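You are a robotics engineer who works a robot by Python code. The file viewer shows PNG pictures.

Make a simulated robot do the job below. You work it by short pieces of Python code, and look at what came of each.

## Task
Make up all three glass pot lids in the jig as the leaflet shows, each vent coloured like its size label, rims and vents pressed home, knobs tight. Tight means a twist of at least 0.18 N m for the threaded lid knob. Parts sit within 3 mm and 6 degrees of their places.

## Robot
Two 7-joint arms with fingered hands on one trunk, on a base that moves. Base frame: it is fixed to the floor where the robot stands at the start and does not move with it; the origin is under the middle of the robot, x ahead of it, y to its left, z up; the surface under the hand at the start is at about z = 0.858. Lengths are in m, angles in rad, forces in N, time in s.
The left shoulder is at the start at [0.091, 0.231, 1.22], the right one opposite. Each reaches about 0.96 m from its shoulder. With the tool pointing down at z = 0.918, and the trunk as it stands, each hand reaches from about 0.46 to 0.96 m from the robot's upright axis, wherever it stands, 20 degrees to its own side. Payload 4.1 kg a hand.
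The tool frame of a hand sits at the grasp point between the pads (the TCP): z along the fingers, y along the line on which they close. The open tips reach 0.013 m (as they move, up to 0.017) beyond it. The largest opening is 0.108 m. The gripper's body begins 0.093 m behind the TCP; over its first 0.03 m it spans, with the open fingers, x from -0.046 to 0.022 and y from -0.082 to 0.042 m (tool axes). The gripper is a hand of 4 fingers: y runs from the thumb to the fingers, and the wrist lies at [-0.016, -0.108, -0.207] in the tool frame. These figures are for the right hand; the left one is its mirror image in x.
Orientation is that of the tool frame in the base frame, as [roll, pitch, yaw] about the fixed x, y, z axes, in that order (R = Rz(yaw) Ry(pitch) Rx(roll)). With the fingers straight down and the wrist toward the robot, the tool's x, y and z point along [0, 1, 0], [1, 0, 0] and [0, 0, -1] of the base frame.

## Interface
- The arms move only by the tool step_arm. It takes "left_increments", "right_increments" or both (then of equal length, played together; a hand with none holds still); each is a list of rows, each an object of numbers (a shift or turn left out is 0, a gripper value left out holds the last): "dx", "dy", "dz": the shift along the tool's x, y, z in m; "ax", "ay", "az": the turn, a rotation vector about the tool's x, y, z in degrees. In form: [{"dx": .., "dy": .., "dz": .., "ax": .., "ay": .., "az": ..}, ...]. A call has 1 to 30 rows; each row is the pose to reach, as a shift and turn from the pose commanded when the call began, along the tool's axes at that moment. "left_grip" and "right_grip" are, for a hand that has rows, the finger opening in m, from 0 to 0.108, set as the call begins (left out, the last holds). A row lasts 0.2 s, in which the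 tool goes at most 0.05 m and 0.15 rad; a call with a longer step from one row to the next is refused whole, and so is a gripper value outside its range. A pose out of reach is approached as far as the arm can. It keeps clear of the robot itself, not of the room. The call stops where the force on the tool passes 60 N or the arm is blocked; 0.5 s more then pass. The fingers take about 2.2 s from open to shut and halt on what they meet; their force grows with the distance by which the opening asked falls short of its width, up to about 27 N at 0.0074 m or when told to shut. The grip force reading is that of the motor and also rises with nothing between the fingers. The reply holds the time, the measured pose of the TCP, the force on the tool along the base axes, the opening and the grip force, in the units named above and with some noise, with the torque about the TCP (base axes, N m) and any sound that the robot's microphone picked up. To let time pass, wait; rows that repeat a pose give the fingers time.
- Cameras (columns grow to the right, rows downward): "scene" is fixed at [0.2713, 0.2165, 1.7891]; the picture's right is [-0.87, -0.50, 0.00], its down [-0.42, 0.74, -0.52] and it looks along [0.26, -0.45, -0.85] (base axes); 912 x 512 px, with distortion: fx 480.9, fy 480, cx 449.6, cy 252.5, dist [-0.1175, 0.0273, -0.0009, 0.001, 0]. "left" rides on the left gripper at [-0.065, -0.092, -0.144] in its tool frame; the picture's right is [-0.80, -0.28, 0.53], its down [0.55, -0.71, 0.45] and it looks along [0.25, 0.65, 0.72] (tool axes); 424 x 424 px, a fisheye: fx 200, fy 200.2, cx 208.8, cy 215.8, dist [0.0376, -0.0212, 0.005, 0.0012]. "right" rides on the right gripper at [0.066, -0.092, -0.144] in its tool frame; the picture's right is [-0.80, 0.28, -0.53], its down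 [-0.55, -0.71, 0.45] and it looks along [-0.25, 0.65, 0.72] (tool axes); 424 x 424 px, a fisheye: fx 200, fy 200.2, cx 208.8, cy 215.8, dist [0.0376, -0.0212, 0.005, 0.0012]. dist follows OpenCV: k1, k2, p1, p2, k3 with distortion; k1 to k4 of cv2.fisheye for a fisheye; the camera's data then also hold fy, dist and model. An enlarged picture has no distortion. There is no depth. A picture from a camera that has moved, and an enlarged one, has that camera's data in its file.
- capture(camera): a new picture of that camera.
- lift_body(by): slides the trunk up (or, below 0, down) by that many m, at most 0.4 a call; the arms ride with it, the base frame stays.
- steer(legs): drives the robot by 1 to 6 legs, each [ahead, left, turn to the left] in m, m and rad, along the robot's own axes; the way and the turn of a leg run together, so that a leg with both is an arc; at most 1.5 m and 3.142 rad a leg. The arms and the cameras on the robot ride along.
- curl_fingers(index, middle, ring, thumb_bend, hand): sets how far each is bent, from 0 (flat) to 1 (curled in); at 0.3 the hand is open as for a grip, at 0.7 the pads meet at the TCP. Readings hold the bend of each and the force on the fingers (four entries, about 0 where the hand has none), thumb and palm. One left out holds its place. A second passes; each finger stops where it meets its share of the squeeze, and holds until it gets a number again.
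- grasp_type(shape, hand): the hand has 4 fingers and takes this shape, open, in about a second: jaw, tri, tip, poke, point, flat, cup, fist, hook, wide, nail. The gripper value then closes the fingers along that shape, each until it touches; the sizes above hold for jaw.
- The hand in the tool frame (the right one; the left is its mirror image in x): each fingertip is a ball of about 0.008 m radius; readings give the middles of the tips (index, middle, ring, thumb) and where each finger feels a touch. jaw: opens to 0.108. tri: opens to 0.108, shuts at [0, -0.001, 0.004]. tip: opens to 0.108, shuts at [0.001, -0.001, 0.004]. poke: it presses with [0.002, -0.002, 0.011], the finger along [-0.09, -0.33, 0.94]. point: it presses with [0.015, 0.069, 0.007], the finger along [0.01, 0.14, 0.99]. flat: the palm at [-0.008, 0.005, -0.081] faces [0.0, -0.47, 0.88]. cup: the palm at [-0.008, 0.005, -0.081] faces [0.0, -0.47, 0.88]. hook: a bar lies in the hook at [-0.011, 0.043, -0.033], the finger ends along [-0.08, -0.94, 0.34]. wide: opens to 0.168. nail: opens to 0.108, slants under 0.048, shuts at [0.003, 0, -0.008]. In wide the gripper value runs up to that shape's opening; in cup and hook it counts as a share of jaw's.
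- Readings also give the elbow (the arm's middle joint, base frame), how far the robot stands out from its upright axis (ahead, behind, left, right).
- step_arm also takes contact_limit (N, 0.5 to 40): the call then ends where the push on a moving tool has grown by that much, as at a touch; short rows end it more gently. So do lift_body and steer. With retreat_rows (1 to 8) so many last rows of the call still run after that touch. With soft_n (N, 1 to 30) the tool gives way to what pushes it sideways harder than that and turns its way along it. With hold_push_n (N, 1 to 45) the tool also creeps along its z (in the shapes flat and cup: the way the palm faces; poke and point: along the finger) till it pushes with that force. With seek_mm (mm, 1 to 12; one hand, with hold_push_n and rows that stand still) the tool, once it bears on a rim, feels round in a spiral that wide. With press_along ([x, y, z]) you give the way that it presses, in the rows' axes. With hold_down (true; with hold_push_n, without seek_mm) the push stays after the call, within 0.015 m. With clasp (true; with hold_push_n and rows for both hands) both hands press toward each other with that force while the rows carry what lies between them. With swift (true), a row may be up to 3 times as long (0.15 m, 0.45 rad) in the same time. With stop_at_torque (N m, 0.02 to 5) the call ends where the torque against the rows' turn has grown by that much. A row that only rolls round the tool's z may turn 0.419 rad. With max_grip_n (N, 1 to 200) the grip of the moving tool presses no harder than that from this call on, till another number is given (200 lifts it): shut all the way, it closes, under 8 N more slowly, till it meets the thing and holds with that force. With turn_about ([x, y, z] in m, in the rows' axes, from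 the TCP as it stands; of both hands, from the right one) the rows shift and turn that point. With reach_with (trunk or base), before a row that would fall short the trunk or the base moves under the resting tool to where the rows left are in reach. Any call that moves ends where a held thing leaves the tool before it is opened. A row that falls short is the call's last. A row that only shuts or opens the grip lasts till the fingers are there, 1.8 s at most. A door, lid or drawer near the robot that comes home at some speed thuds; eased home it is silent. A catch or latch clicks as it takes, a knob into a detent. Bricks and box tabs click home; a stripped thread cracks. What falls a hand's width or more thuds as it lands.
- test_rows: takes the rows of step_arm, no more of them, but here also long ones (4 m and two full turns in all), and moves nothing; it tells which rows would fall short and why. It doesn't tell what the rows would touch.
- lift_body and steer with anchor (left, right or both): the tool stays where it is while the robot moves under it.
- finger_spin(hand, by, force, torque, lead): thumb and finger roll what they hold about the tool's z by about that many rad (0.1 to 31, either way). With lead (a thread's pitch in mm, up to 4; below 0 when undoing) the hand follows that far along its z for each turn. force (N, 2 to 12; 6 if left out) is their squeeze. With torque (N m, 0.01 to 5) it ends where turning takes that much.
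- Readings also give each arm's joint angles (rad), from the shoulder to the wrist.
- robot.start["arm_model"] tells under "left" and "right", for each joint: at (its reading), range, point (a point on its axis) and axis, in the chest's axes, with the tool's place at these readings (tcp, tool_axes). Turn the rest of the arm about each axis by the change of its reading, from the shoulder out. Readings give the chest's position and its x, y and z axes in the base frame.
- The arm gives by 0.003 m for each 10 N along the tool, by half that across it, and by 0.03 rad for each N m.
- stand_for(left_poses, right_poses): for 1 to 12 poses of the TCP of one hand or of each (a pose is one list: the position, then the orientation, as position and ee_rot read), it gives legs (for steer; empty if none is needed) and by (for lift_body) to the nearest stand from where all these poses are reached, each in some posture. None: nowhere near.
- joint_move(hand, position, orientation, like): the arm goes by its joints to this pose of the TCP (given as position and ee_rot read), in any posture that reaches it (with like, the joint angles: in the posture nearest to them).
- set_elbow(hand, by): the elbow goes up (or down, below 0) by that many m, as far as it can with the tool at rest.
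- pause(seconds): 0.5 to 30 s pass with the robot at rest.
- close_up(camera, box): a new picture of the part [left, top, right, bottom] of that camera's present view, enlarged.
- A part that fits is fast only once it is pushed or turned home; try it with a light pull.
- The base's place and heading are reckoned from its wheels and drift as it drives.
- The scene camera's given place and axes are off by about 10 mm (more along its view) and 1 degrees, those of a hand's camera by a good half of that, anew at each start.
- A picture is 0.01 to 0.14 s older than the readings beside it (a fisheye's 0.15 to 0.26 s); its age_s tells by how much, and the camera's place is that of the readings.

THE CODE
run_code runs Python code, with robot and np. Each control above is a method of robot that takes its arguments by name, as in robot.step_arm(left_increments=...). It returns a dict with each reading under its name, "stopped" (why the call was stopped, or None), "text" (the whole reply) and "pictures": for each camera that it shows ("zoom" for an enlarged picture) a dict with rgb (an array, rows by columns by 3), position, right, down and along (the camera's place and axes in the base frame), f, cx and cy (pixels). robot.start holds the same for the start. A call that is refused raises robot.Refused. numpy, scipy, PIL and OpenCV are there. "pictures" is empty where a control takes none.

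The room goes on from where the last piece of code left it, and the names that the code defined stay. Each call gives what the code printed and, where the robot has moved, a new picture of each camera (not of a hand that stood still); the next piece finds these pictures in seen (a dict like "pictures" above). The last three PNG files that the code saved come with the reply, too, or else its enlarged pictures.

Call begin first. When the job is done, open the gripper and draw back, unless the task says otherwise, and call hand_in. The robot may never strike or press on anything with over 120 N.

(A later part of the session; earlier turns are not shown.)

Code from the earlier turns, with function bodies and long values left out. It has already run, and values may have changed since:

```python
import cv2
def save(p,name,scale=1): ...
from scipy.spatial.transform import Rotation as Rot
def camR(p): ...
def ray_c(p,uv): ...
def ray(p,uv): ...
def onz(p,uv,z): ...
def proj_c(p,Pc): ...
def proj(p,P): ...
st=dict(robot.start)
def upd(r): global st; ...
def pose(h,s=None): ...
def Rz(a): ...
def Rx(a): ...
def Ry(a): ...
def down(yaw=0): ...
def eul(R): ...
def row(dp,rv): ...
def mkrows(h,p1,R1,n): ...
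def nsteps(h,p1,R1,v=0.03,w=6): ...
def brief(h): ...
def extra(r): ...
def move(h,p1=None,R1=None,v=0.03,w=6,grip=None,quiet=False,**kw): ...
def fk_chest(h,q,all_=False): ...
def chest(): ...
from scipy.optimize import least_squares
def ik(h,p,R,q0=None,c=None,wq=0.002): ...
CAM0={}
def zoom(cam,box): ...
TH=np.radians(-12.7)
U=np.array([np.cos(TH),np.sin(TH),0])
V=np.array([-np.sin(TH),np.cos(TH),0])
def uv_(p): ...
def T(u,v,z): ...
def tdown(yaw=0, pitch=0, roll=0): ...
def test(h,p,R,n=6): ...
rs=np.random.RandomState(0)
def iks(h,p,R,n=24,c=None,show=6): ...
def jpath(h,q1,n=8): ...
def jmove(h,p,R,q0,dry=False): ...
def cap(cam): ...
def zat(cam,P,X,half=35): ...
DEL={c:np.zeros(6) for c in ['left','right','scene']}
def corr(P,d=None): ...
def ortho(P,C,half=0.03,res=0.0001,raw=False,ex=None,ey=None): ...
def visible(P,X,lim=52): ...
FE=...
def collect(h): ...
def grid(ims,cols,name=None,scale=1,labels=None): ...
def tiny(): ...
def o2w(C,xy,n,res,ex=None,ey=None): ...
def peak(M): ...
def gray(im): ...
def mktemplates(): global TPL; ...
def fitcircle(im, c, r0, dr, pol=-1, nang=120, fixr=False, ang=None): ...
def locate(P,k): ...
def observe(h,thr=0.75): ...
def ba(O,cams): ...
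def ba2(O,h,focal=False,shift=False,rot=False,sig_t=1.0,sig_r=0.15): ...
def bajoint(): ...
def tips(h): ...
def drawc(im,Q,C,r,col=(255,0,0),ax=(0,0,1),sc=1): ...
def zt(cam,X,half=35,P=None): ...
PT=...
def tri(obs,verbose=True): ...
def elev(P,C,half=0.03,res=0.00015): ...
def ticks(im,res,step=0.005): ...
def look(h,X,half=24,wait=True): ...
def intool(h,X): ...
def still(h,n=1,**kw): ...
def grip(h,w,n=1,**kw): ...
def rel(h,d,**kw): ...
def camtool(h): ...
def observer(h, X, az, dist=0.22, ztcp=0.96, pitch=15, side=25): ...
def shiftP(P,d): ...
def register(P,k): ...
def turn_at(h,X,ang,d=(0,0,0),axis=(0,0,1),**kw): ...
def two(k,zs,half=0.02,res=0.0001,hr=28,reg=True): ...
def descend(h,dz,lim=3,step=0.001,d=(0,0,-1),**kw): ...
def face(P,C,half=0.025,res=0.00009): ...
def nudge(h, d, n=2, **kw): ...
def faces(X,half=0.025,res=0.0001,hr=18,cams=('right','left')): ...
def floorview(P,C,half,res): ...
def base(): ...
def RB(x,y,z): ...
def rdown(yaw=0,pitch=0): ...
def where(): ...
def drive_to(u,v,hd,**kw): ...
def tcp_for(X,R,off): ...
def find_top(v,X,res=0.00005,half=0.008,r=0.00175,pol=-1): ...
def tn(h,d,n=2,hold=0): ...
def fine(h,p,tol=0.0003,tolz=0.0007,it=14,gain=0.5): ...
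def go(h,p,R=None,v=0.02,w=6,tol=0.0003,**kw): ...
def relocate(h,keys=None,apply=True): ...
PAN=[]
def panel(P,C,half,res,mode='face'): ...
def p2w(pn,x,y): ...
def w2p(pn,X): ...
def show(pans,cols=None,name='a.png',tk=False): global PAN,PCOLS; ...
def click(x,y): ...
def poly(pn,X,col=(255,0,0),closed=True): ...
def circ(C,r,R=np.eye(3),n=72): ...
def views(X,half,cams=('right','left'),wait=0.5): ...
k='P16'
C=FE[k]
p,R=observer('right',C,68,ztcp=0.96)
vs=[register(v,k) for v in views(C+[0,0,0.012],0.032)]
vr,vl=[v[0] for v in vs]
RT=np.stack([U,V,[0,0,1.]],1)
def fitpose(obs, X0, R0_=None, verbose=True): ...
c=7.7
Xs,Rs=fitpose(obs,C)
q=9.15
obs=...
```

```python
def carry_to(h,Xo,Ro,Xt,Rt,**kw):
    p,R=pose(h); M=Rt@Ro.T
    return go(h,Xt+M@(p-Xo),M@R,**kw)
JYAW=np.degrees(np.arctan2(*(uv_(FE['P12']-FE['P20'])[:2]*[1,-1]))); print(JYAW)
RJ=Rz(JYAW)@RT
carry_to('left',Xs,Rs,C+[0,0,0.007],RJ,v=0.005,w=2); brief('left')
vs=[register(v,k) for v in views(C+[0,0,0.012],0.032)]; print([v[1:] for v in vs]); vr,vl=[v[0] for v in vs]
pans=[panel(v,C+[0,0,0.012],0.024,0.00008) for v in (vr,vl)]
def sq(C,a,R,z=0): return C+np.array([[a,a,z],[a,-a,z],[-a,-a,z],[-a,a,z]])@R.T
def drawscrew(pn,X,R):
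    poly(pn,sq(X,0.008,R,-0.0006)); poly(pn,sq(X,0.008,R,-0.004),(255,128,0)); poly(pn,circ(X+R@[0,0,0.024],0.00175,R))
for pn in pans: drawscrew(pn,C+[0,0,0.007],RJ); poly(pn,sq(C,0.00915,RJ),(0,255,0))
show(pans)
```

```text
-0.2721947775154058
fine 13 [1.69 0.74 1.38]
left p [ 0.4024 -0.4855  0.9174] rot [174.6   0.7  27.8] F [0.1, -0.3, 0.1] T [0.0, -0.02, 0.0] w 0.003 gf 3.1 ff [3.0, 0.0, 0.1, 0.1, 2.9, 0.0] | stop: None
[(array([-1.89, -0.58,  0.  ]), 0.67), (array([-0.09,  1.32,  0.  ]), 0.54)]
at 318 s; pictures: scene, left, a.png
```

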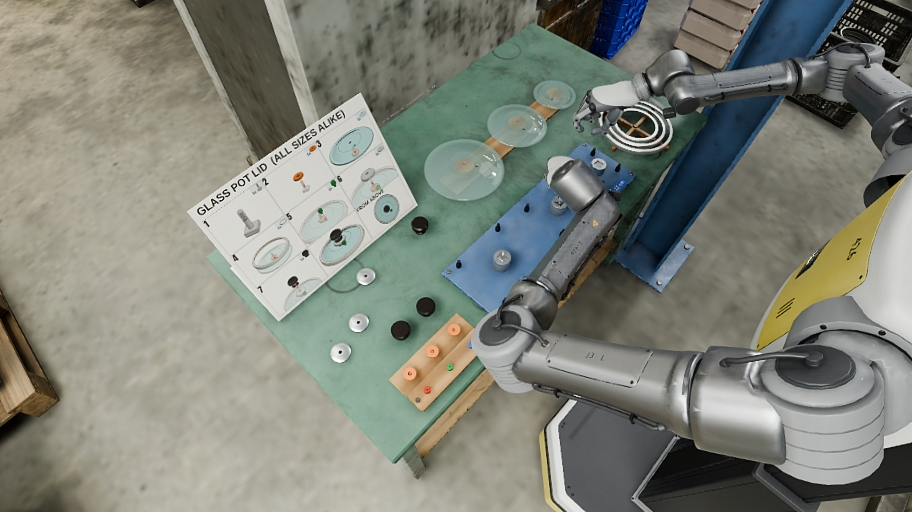

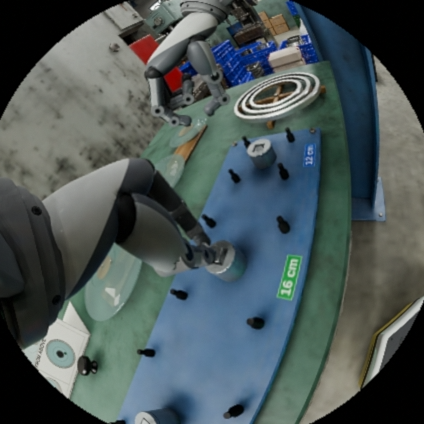

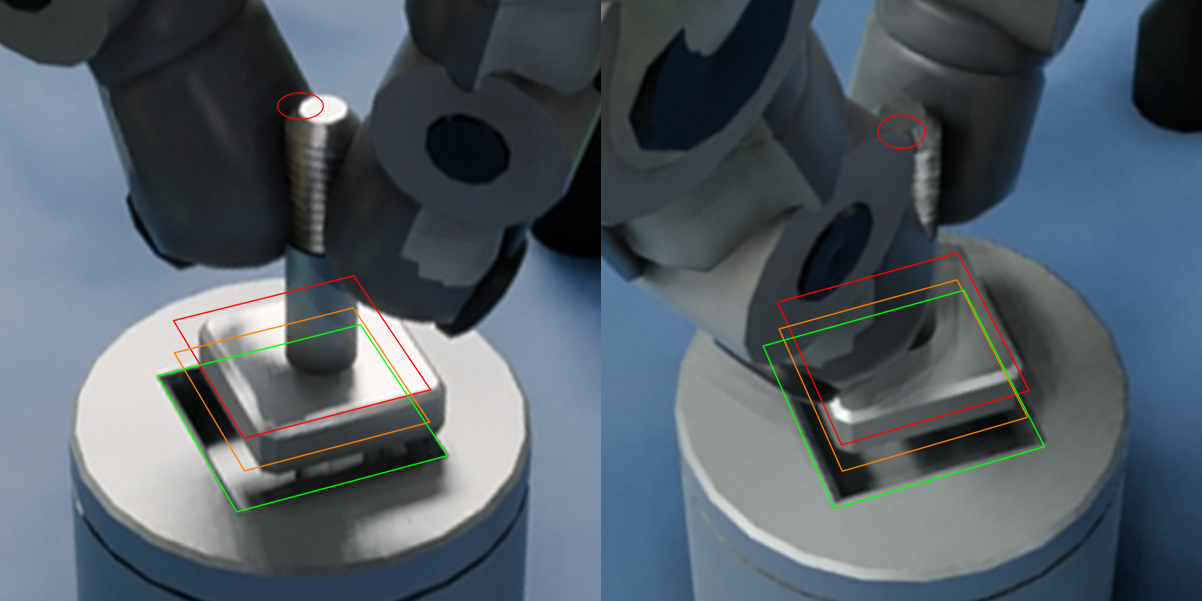

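```python
pstar=pose('left')[0]-T(0.00169,0.00074,0.00138)
def approach(h,p,rise=0.006,tol=0.0003,tolz=0.0006,it=6,verbose=True,gain=1.0):
    log=[]
    for i in range(it):
        a,R=pose(h); e=(np.asarray(p)-a)*(1 if i==0 else gain)
        pts=[e*0.5+[0,0,rise/2],e+[0,0,rise],e+[0,0,rise]]+[e+[0,0,rise*(1-(j+1)/6)] for j in range(6)]+[e,e]
        r=upd(robot.step_arm(**{h+'_increments':[row(R.T@x,[0,0,0]) for x in pts]}))
        e=pose(h)[0]-p; log.append((uv_(e)*1000).round(1).tolist())
        if r['stopped']: print(r['stopped']); break
        if np.linalg.norm(e[:2])<tol and abs(e[2])<tolz: break
    if verbose: print('approach',log)
    return e
approach('left',pstar)
def recheck_screw():
    vs=[register(v,k) for v in views(C+[0,0,0.012],0.032)]; vr,vl=[v[0] for v in vs]; print([v[1:] for v in vs])
    pans=[panel(v,C+[0,0,0.012],0.024,0.00008) for v in (vr,vl)]
    for pn in pans: drawscrew(pn,C+[0,0,0.007],RJ); poly(pn,sq(C,0.00915,RJ),(0,255,0))
    show(pans)
recheck_screw(); brief('left')
```

```text
approach [[-0.7, -1.0, -0.3], [1.4, -0.2, 1.1], [0.6, 0.2, -2.6], [-1.4, 0.0, -0.0], [0.2, -1.7, 1.5], [-0.4, 1.4, 1.0]]
[(array([-1.86, -0.54,  0.  ]), 0.68), (array([0.53, 1.7 , 0.  ]), 0.5)]
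left p [ 0.4005 -0.4843  0.9169] rot [174.6   0.9  27.8] F [0.8, 0.9, 0.3] T [0.01, 0.0, 0.0] w 0.003 gf 2.6 ff [2.9, 0.0, 0.0, 0.0, 2.8, 0.0] | stop: None
at 333 s; pictures: scene, a.png
```

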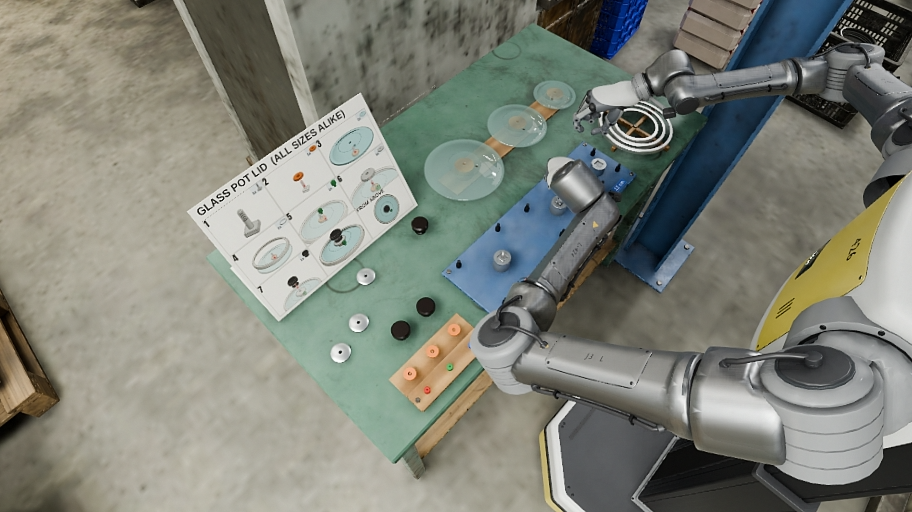

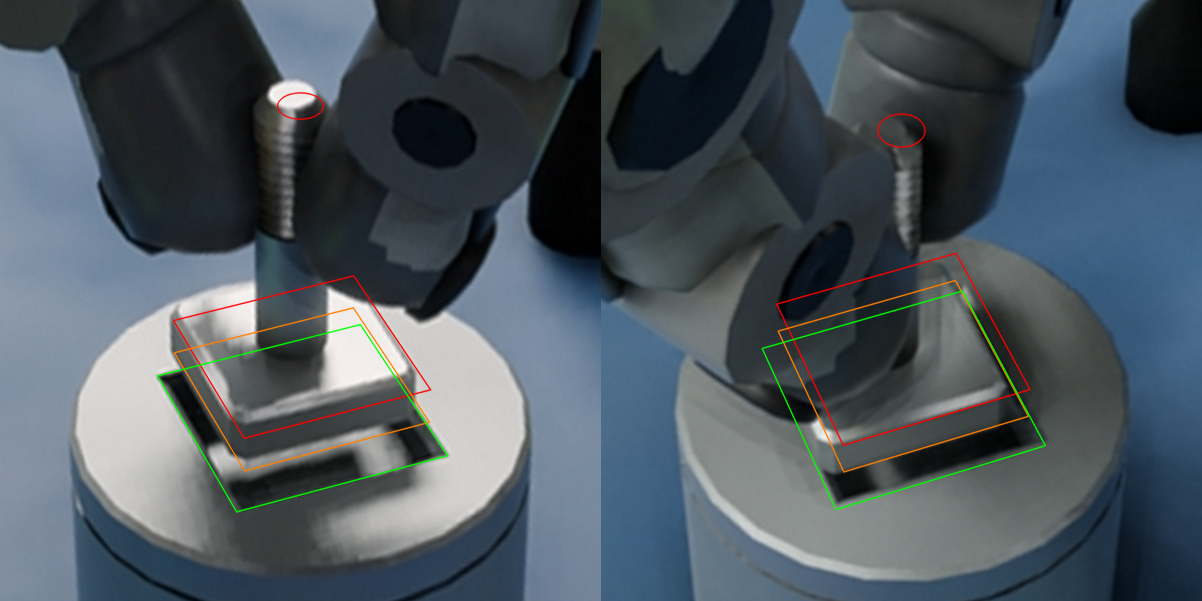

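```python
def fine(h,p,tol=0.0003,tolz=0.002,it=45,dith=0.0004,verbose=True):
    p=np.asarray(p); c=np.zeros(3); B=[]
    for i in range(it):
        a,R=pose(h); e=a-p
        t=tol*(1 if i<20 else 1.35 if i<32 else 1.8)
        if np.linalg.norm(e[:2])<t and abs(e[2])<tolz*(1 if i<32 else 1.5): break
        B.append(e-c); b=np.mean(B[-10:],0) if i else e*(0.6 if np.linalg.norm(e)<0.002 else 1)
        cn=-b+rs.randn(3)*dith*[0.6,0.6,1]
        r=tn(h,R.T@(cn-c),1,2); c=cn
        if r['stopped']: print(r['stopped']); break
    e=pose(h)[0]-p
    if verbose: print('fine',i,(uv_(e)*1000).round(2))
    return e
def go(h,p,R=None,v=0.02,w=6,tol=0.0003,tolz=0.002,**kw):
    R=pose(h)[1] if R is None else R
    r=move(h,p,R,v=v,w=w,quiet=True,**kw)
    if r['stopped']: return r
    if np.degrees(Rot.from_matrix(pose(h)[1].T@R).magnitude())>0.5: r=move(h,p,R,quiet=True)
    if tol: fine(h,p,tol,tolz)
    return r
def lift(by,h='left',**kw):
    p=pose(h)[0]; r=upd(robot.lift_body(by=float(by),**kw)); print('lift',by,'->',(uv_(pose(h)[0]-p)*1000).round(1),'F',st[h+'_ft_force'],'ff',st[h+'_finger forces'],(r['stopped'] or '')[:60]); return r
fine('left',pstar+[0,0,0.002]); upd(robot.pause(seconds=1)); print(uv_(pose('left')[0]-pstar)*1000)
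lift(0.003); lift(-0.003); lift(-0.002); print(uv_(pose('left')[0]-pstar)*1000)
recheck_screw()
```

```text
fine 8 [-0.12  0.13 -1.02]
[-0.1951  0.0076  0.98  ]
lift 0.003 -> [-0.3  0.6  4.9] F [0.0, 0.2, 1.0] ff [2.9, 0.0, 0.0, 0.0, 3.0, 0.1] 
lift -0.003 -> [ 1.4 -1.  -4.2] F [0.1, 0.5, 0.1] ff [2.8, 0.0, 0.0, 0.1, 2.8, 0.0] 
lift -0.002 -> [-0.2  0.5 -2.3] F [0.2, -0.4, 0.0] ff [2.9, 0.0, 0.0, 0.1, 2.8, 0.0] 
[ 0.6073  0.086  -0.62  ]
[(array([-0.77, -0.98,  0.  ]), 0.66), (array([1.17, 0.02, 0.  ]), 0.54)]
at 342 s; pictures: scene, a.png
```

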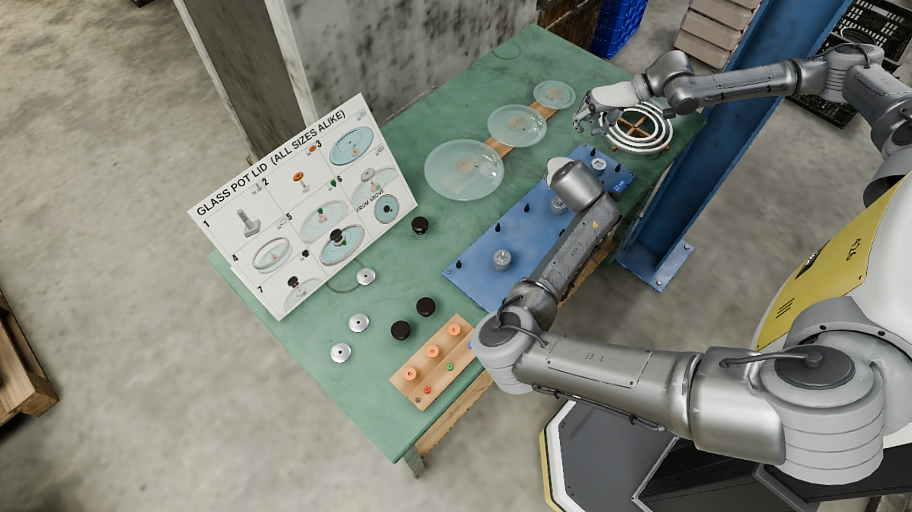

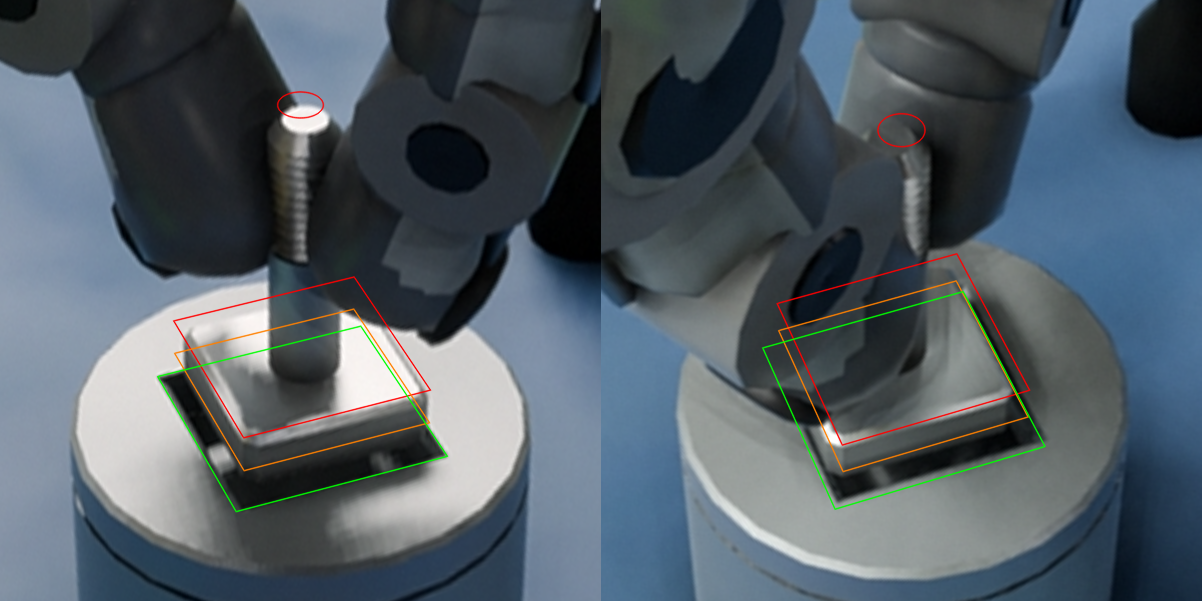

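```python
e=fine('left',pstar+T(-0.0001,0,-0.0012),tol=0.0003,tolz=0.0009); brief('left')
recheck_screw()
```

```text
fine 15 [ 0.    0.03 -0.42]
left p [ 0.4005 -0.4857  0.9143] rot [174.6   0.7  27.9] F [0.3, -0.3, -0.1] T [0.0, 0.0, 0.01] w 0.0028 gf 2.7 ff [3.0, 0.0, 0.1, 0.0, 3.0, 0.0] | stop: None
[(array([-0.73, -0.78,  0.  ]), 0.66), (array([-0.36,  0.55,  0.  ]), 0.55)]
at 353 s; pictures: scene, a.png
```

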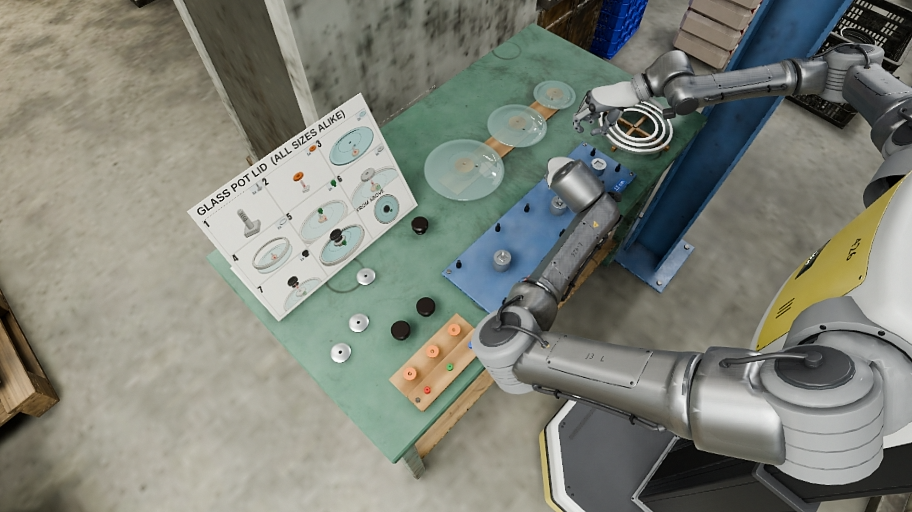

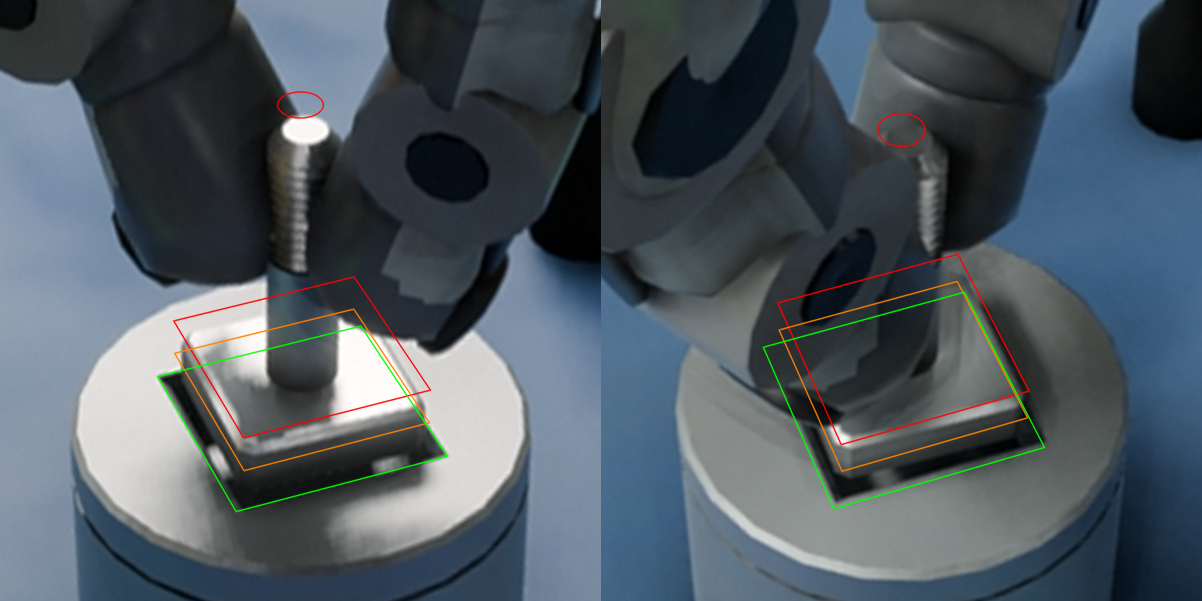

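```python
grip('left',0.014,4)
vr,vl=views(C+[0,0,0.012],0.03)
show([panel(v,C+[0,0,0.008],0.022,0.0001) for v in (vr,vl)])
```

```text
left p [ 0.4005 -0.4857  0.9144] rot [174.6   0.7  27.9] F [0.1, 0.5, -0.4] T [0.01, -0.01, 0.0] w 0.0142 gf 0.2 ff [0.0, 0.0, 0.0, 0.0, 0.0, 0.1] | stop: None
at 355 s; pictures: scene, left, a.png
```

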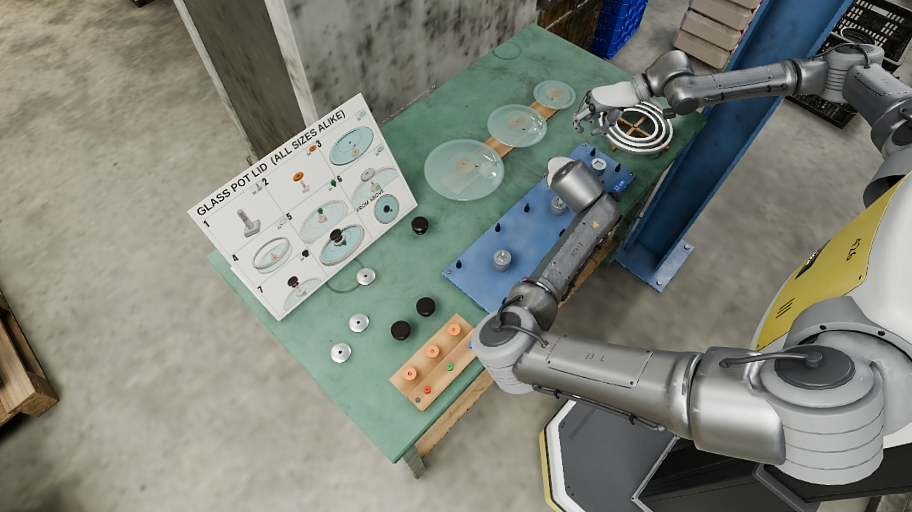

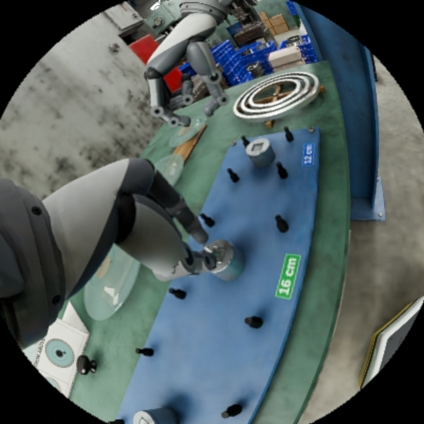

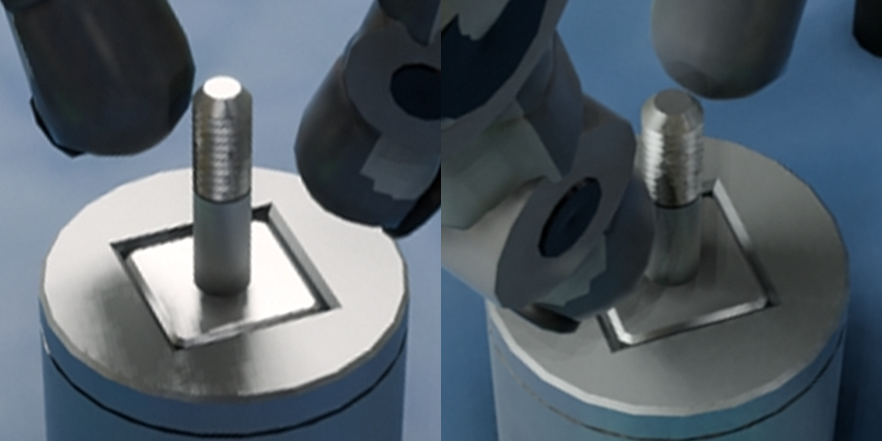

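```python
rel('left',[0,0,0.06],quiet=True); move('left',T(0.5,-0.15,1.1),tdown(-30),quiet=True); move('left',T(0.5,0.0,1.17),tdown(-15,10),quiet=True); print(st['left_joint angles'])
rel('right',[0,0,0.08],quiet=True); move('right',T(0.55,-0.55,1.17),tdown(15,10),quiet=True); print(st['right_joint angles'])
def hyp(u,v,hd,z): return (T(u,v,z),Rz(hd+np.degrees(TH)))
for c in [hyp(0.02,-0.33,45,1.34),hyp(0.02,-0.33,45,1.24),hyp(0.02,-0.33,30,1.24)]:
    for y in (35,50,65):
        q,e,pts=ik('right',T(0.948,-0.222,0.873),tdown(y),[1.0,0.8,-1.2,1.2,1.0,-1.0,0.3],c); print(uv_(c[0]),y,q.round(2),round(e,4),uv_(pts[3]).round(2),uv_(pts[5]).round(2))
tiny()
```

```text
[0.7, 1.351, -0.71, 2.447, 0.757, -1.178, 1.086]
[0.714, 1.306, -0.668, 2.244, 0.869, -1.087, 0.883]
[ 0.02 -0.33  1.34] 35 [ 0.74  0.96 -0.99  0.95  1.09 -0.56  0.44] 0.0 [ 0.6  -0.47  1.2 ] [ 0.87 -0.3   1.08]
[ 0.02 -0.33  1.34] 50 [ 0.76  0.91 -0.84  0.8   1.45 -0.63 -0.24] 0.0001 [ 0.6  -0.45  1.2 ] [ 0.89 -0.32  1.08]
[ 0.02 -0.33  1.34] 65 [ 0.89  0.77 -0.56  0.38  1.59 -0.87 -0.95] 0.0039 [ 0.6  -0.38  1.21] [ 0.91 -0.33  1.08]
[ 0.02 -0.33  1.24] 35 [ 0.78  1.13 -0.96  1.2   1.09 -0.72  0.53] 0.0 [ 0.61 -0.51  1.15] [ 0.87 -0.3   1.08]
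[ 0.02 -0.33  1.24] 50 [ 0.8   1.11 -0.89  1.1   1.4  -0.72  0.  ] 0.0 [ 0.61 -0.5   1.15] [ 0.89 -0.32  1.08]
[ 0.02 -0.33  1.24] 65 [ 0.82  1.02 -0.7   0.9   1.58 -0.9  -0.54] 0.0001 [ 0.61 -0.47  1.14] [ 0.92 -0.33  1.08]
[ 0.02 -0.33  1.24] 35 [ 1.07  0.7  -1.05  0.82  1.15 -0.76  0.29] 0.0 [ 0.58 -0.47  1.14] [ 0.87 -0.3   1.08]
[ 0.02 -0.33  1.24] 50 [ 1.12  0.63 -0.91  0.6   1.42 -0.81 -0.31] 0.0001 [ 0.58 -0.44  1.15] [ 0.89 -0.32  1.08]
[ 0.02 -0.33  1.24] 65 [ 1.19  0.56 -0.79  0.37  1.58 -0.93 -0.81] 0.0138 [ 0.57 -0.4   1.16] [ 0.9  -0.33  1.08]
at 364 s; pictures: scene, right, left, t.png
```

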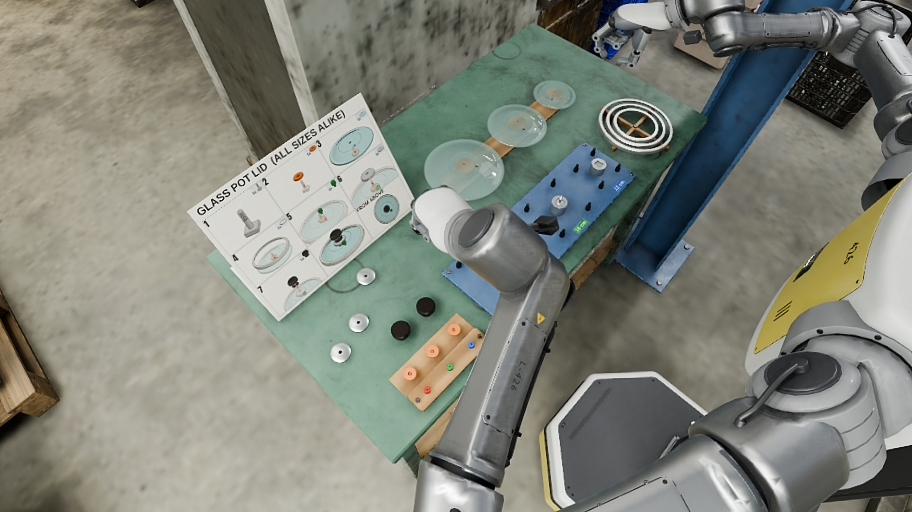

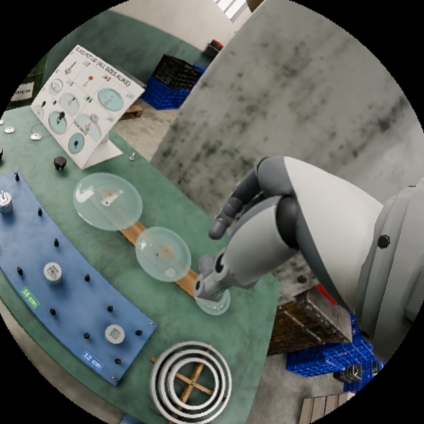

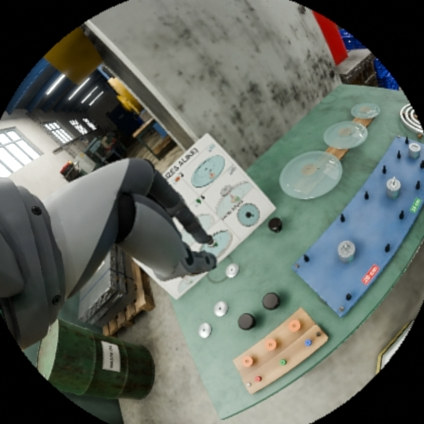

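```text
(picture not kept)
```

```python
drive_to(-0.07,-0.33,45)
drive_to(0.02,-0.33,45)
lift(-0.05)
upd(robot.grasp_type(shape='tip',hand='right')); still('right',4,grip=0.016)
test('right',T(0.8,-0.38,1.08),tdown(55))
move('right',T(0.8,-0.38,1.08),tdown(55),quiet=True)
move('right',T(0.93,-0.33,0.98),tdown(55),v=0.02); print(st['right_joint angles'],uv_(np.array(st['right_elbow'])))
X2=T(0.948,-0.222,0.854)
v1=look('right',X2,24)
show([panel(v1,X2,0.04,0.0002,'top')],tk=True)
```

```text
None
base uv [-0.0747 -0.3252] heading 44.6 out [0.676, 0.289, 0.658, 0.655] chest z 1.3392
None
base uv [ 0.0222 -0.3318] heading 44.5 out [0.675, 0.289, 0.657, 0.657] chest z 1.338
lift -0.05 -> [ -0.3   0.2 -49.6] F [0.1, -0.5, -0.2] ff [0.1, 0.0, 0.1, 0.1, 0.0, 0.0] 
[ 0.8  -0.38  1.08] every row is in reach | q [ 0.54  1.93 -0.89  1.97  1.7  -0.49  0.14] 0.0001 elb [ 0.51 -0.69  1.42]
right p [ 0.836 -0.529  0.981] rot [-179.9   -0.1  132.5] F [0.7, 0.7, -0.3] T [-0.03, -0.03, 0.02] w 0.0167 gf 0.1 ff [0.0, 0.0, 0.0, 0.0, 0.0, 0.0] | stop: None
[0.565, 1.358, -0.632, 1.344, 1.564, -0.815, -0.182] [ 0.5919 -0.6052  1.2382]
at 379 s; pictures: scene, right, left, a.png
```

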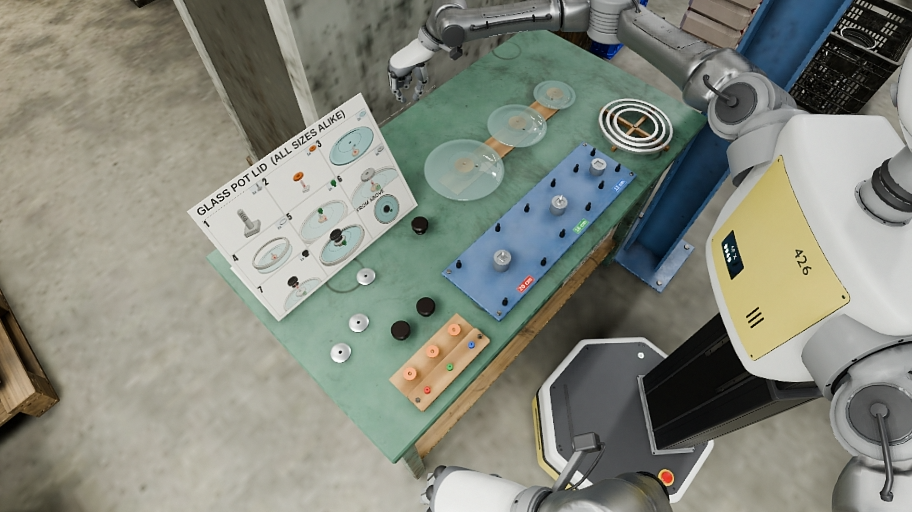

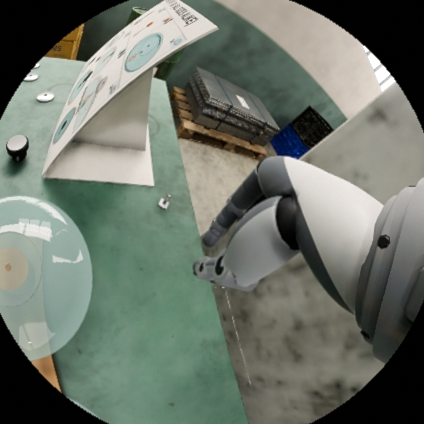

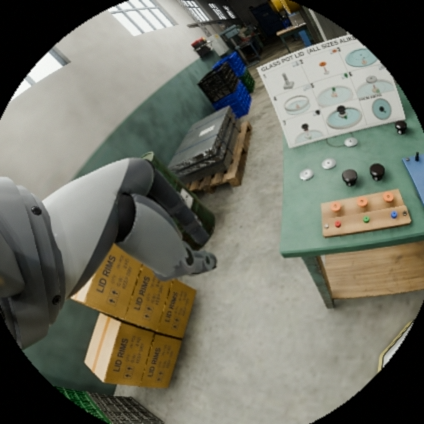

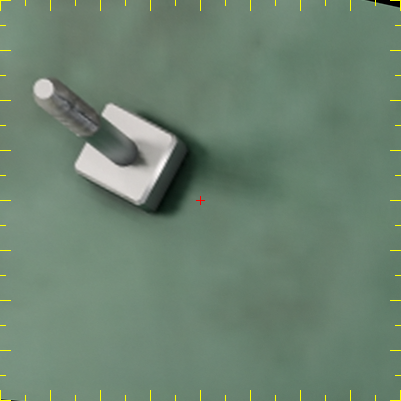

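```python
S2=p2w(PAN[0],126,155); S2[2]=0.878
print('leaflet corner',uv_(onz(corr(seen['right']|{'cam':'right'}),(154,185),0.853)))
R=tdown(55)
move('right',S2+T(-0.01,-0.04,0.05),R,v=0.02,quiet=True,contact_limit=6)
go('right',S2+[0,0,0.03],R,tol=0,contact_limit=6)
v2=look('right',S2-[0,0,0.01],24)
still('left',4,grip=0.016)
def toolpanel(h,z=0.004,half=0.03,res=0.00012):
    p,R=pose(h); C=p+R@[0,0,z]; v=look(h,C,40); sx=1 if h=='left' else -1
    ex=-sx*R[:,0]; ey=-R[:,1]
    pn=dict(P=v,C=C,ex=ex,ey=ey,res=res,im=np.ascontiguousarray(ortho(v,C,half,res,ex=ex,ey=ey)),mode='tool'); pn['n']=pn['im'].shape[0]
    for t in tips(h)[[0,3]]: cv2.drawMarker(pn['im'],tuple(int(round(x)) for x in w2p(pn,t)[0]),(0,255,0),cv2.MARKER_CROSS,9,1)
    print(h,st[h+'_fingertips'])
    return pn
show([panel(v2,S2,0.03,0.00012,'top'),toolpanel('left'),toolpanel('right')],tk=True)
```

```text
leaflet corner [ 0.9441 -0.1695  0.853 ]
left [[-0.0005, 0.0157, 0.0036], [0.0096, -0.0025, -0.0515], [0.0274, -0.0067, -0.0604], [0.0003, -0.0159, 0.0033]]
right [[0.001, 0.0152, 0.0039], [-0.0088, -0.0041, -0.051], [-0.0268, -0.0069, -0.0602], [-0.0005, -0.0159, 0.0034]]
at 390 s; pictures: scene, right, a.png
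```

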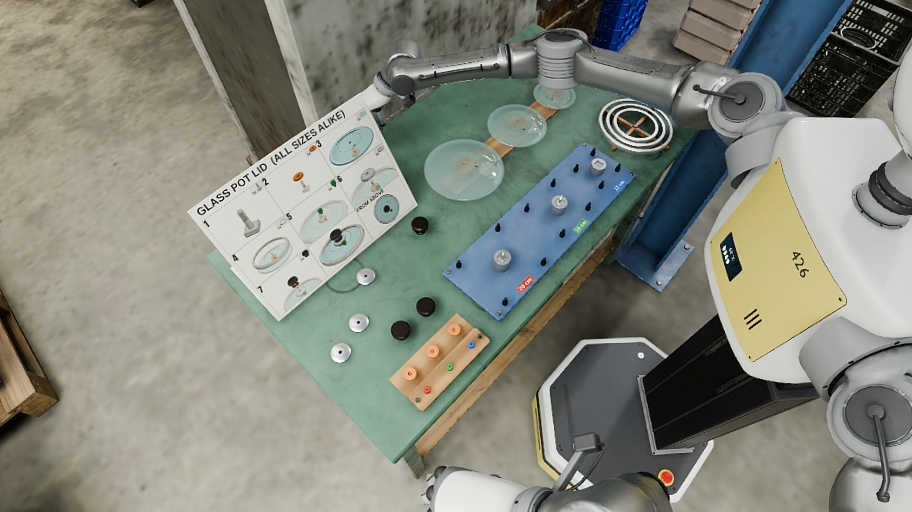

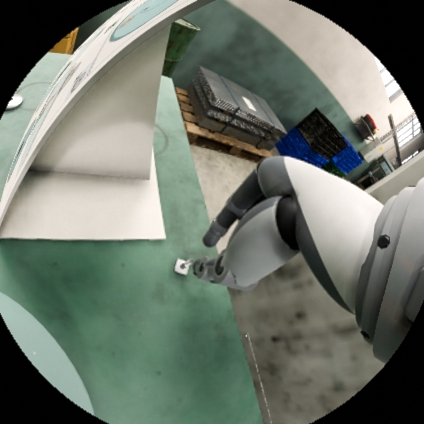

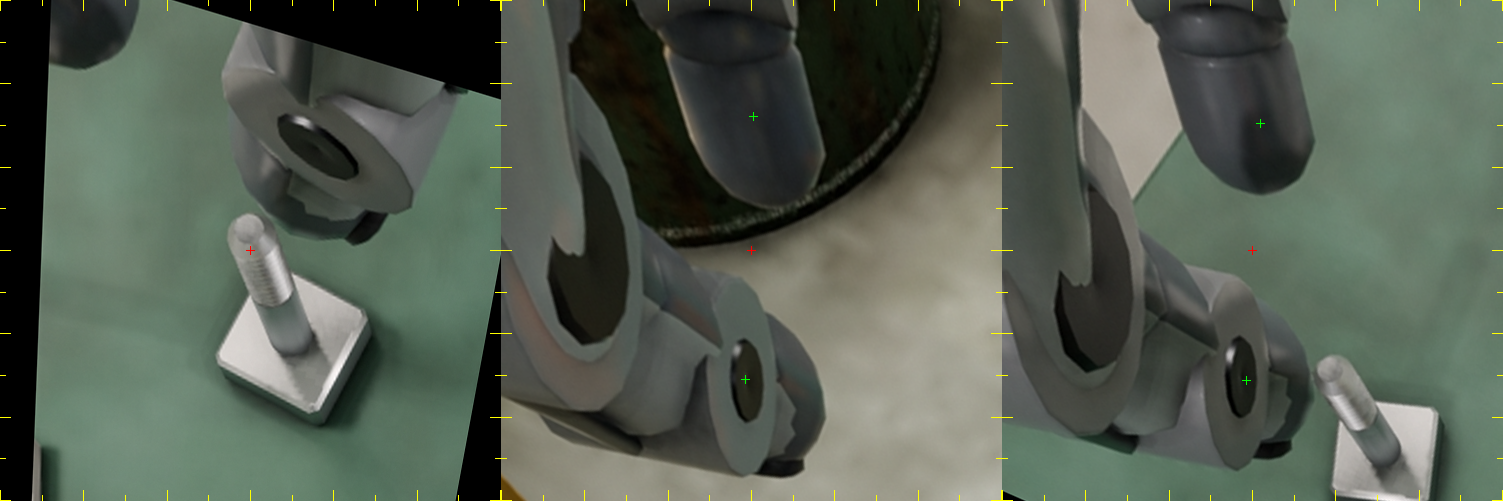

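```python
S2=p2w(PAN[0],247,228); S2h=np.r_[S2[:2],0.854]
D=[]
for i in range(12):
    tn('right',rs.randn(3)*0.0003,1,2); upd(robot.pause(seconds=0.5))
    z=zt('right',S2-[0,0,0.01],20); p,R=pose('right'); D.append((z,p,R))
def fromtcp(z,p,R,h,ct=None):
    t,Rc=CAM0[h] if ct is None else ct
    Q=dict(z); Q['position']=p+R@t; M=R@Rc; Q['right'],Q['down'],Q['along']=M.T; return Q
ref=None; A=[];B=[];Cc=[]
for z,p,R in D:
    out=[]
    Qp=dict(z); Qp['position']=p+camR(z)@CAM0['right'][1].T@CAM0['right'][0]
    for Q in (z,fromtcp(z,p,R,'right'),Qp):
        g=ortho(Q,S2h,0.016,0.0001).mean(2).astype(np.float32)
        if ref is None: ref=g[80:250,60:200].copy()
        x,y,s_=peak(cv2.matchTemplate(g,ref,cv2.TM_CCOEFF_NORMED)); out.append([(x-60)*0.1,(y-80)*0.1])
    A.append(np.ravel(out)); Cc.append(np.r_[(z['position']-p)@R*1000,np.degrees(Rot.from_matrix(R.T@camR(z)@CAM0['right'][1].T).as_rotvec())])
A=np.array(A); print(np.c_[A,np.array(Cc)].round(2)); print(A.std(0))
tiny()
```

```text
[[  -0.     -0.     -1.27   -0.43   -1.39   -0.42   66.02  -91.86 -143.61   -0.1     0.08   -0.06]
 [   0.08   -0.03   -0.68   -0.21   -0.8    -0.2    65.98  -91.08 -143.2    -0.1     0.07   -0.06]
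 [  -0.02   -0.06   -0.42    0.15   -0.56    0.12   66.39  -91.38 -144.8    -0.1     0.08   -0.05]
 [   0.14   -0.12    0.1     0.08   -0.02    0.1    66.48  -90.89 -144.4    -0.1     0.07   -0.06]
 [  -1.19   -0.37   -1.49    0.52   -1.57    0.62   65.71  -90.78 -145.4     0.01    0.13   -0.12]
 [  -1.04   -0.37   -0.9     1.34   -0.95    1.45   65.45  -90.2  -146.      0.01    0.13   -0.12]
 [   0.19   -0.27   -1.19    1.26   -1.19    1.39   64.44  -90.73 -144.81    0.08    0.1    -0.12]
 [   0.11   -0.37   -1.3     1.17   -1.3     1.3    64.44  -90.73 -144.81    0.08    0.1    -0.12]
 [   0.23   -0.37   -1.18    1.17   -1.18    1.3    64.44  -90.73 -144.81    0.08    0.09   -0.12]
 [   0.24   -0.38   -1.17    1.17   -1.17    1.3    64.44  -90.73 -144.81    0.08    0.09   -0.12]
 [   0.14   -1.4    -1.09   -1.08   -1.14   -0.9    65.33  -91.4  -144.61    0.02    0.14   -0.12]
 [   0.99   -0.27   -0.5     0.17   -0.54    0.41   64.63  -91.23 -144.31    0.09    0.18   -0.22]]
[0.5546 0.3493 0.4428 0.7563 0.4158 0.7763]
at 404 s; pictures: scene, t.png
```

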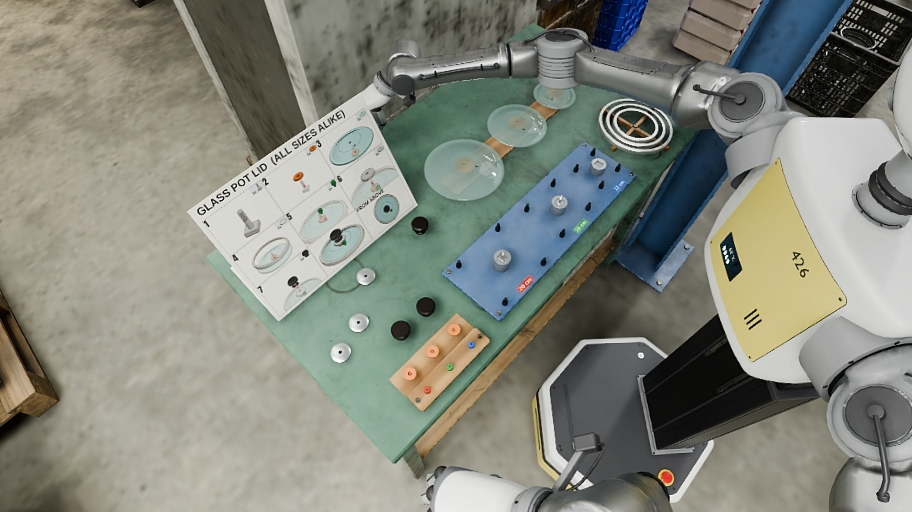

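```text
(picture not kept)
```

```python
def withpose(z,z0):
    Q=dict(z)
    for k_ in ('position','right','down','along'): Q[k_]=z0[k_]
    return Q
cum=np.zeros(3); z0=None; p00=None
for d in [(0,0,0),(0.5,0,0),(0.5,0,0),(0.5,0,0),(0,0.5,0),(0,0.5,0),(0,0.5,0),(-0.5,0,0),(-0.5,0,0),(-0.5,0,0),(0,-0.5,0),(0,-0.5,0),(0,-0.5,0),(0,0,10),(0,0,-10),(0,0,10),(0,0,-10)]:
    nudge('right',T(*d)/1000,1); cum+=d; upd(robot.pause(seconds=0.5))
    z=zt('right',S2-[0,0,0.01],20)
    if z0 is None: z0=z; p00=pose('right')[0]
    Q=withpose(z,z0); Q['position']=Q['position']+[0,0,cum[2]/1000]
    g=ortho(Q,S2h,0.016,0.0001).mean(2).astype(np.float32)
    if z is z0: ref=g[80:250,60:200].copy()
    x,y,s_=peak(cv2.matchTemplate(g,ref,cv2.TM_CCOEFF_NORMED))
    print(cum,'seen u,v',np.round([(y-80)*0.1,(x-60)*0.1],2),'read',(uv_(pose('right')[0]-p00)*1000).round(1),'cam',(uv_(z['position']-z0['position'])*1000).round(1))
tiny()
```

```text
[0. 0. 0.] seen u,v [-0.  0.] read [0. 0. 0.] cam [0. 0. 0.]
[0.5 0.  0. ] seen u,v [-0.03  0.03] read [0. 0. 0.] cam [0. 0. 0.]
[1. 0. 0.] seen u,v [ 0.63 -0.14] read [ 1.2  0.1 -0.6] cam [ 0.8  0.6 -0.5]
[1.5 0.  0. ] seen u,v [2.52 0.48] read [ 2.1 -0.2  0. ] cam [1.7 2.5 0.2]
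[1.5 0.5 0. ] seen u,v [1.69 1.62] read [ 2.8  1.7 -1.5] cam [2.2 1.8 0. ]
[1.5 1.  0. ] seen u,v [1.77 1.57] read [ 2.8  1.7 -1.5] cam [2.2 1.8 0. ]
[1.5 1.5 0. ] seen u,v [2.21 2.29] read [2.7 2.4 0.9] cam [2.3 2.4 0.5]
[1.  1.5 0. ] seen u,v [-0.2   2.42] read [-0.3  2.8  0.5] cam [-1.   2.4  0.5]
[0.5 1.5 0. ] seen u,v [-0.11  2.47] read [-0.3  2.8  0.5] cam [-1.   2.4  0.5]
[0.  1.5 0. ] seen u,v [-0.13  2.47] read [-0.3  2.8  0.5] cam [-1.   2.4  0.5]
[0. 1. 0.] seen u,v [-0.13  2.48] read [-0.3  2.8  0.5] cam [-1.   2.4  0.5]
[0.  0.5 0. ] seen u,v [-0.26  1.38] read [-0.4  1.8 -0.3] cam [-1.5  2.  -0.1]
[0. 0. 0.] seen u,v [-0.81  0.38] read [-0.7  0.3 -0.2] cam [-0.8  0.4  0.1]
[ 0.  0. 10.] seen u,v [-0.48  0.11] read [ 1.3  1.1 10.4] cam [ 0.4  1.  11.1]
[0. 0. 0.] seen u,v [-0.97  0.85] read [-1.   0.9 -0.9] cam [-1.8  2.   0.5]
[ 0.  0. 10.] seen u,v [-1.94  1.59] read [-0.9  1.3  9.6] cam [-1.6  2.5  9.7]
[0. 0. 0.] seen u,v [-1.29  2.12] read [-1.4  1.7 -0.4] cam [-1.   2.8 -0.3]
at 421 s; pictures: scene, t.png
```

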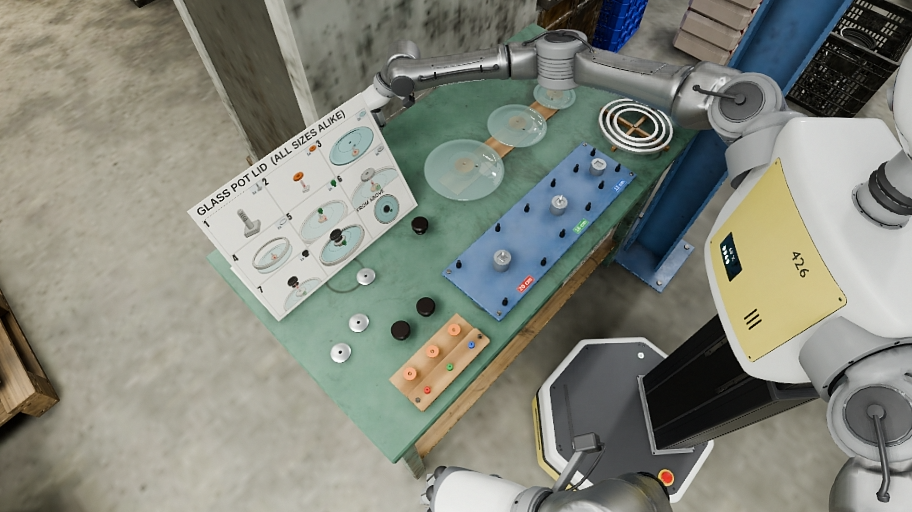

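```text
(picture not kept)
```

```python
DEL['none']=np.zeros(6)
NOM={'left':np.array([-0.065,-0.092,-0.144]),'right':np.array([0.066,-0.092,-0.144])}
def meanRc(h,n=1):
    return CAM0[h][1]
Rn=[ (R.T@camR(z)) for z,p,R in D]; u_,_,vt=np.linalg.svd(np.mean(Rn,0)); CAM0['right']=(NOM['right'],u_@vt); CAM0['left']=(NOM['left'],CAM0['left'][1])
TOFF={'left':np.zeros(3),'right':np.zeros(3)}
def toolpic(z):
    h=z['cam']; t,Rc=camtool(h); Q=dict(z); Q['cam']='none'; Q['position']=t+TOFF[h]; Q['right'],Q['down'],Q['along']=Rc.T; return Q
def toolpanel(h,zz=0.004,half=0.03,res=0.00012,v=None,C=None):
    p,R=pose(h); C=np.array([0,0,zz]) if C is None else C; v=v or look(h,p+R@C,max(20,half*1300)); sx=1 if h=='left' else -1
    ex=np.array([-sx,0,0.]); ey=np.array([0,-1.,0]); Q=toolpic(v)
    pn=dict(P=Q,C=C,ex=ex,ey=ey,res=res,im=np.ascontiguousarray(ortho(Q,C,half,res,ex=ex,ey=ey)),mode='tool'); pn['n']=pn['im'].shape[0]
    for t in np.array(st[h+'_fingertips'])[[0,3]]: cv2.drawMarker(pn['im'],tuple(int(round(x)) for x in w2p(pn,t)[0]),(0,255,0),cv2.MARKER_CROSS,9,1)
    return pn
print(camtool('left')[0],camtool('right')[0])
show([toolpanel('left'),toolpanel('right')],tk=True); print(st['left_fingertips'],st['right_fingertips'])
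```

```text
[-0.0701 -0.1068 -0.1483] [ 0.0657 -0.095  -0.1467]
[[-0.0005, 0.0157, 0.0036], [0.0096, -0.0025, -0.0515], [0.0274, -0.0067, -0.0604], [0.0003, -0.0159, 0.0033]] [[0.001, 0.0152, 0.0039], [-0.0088, -0.0041, -0.051], [-0.0268, -0.0069, -0.0602], [-0.0005, -0.0159, 0.0034]]
at 422 s; pictures: scene, a.png
```

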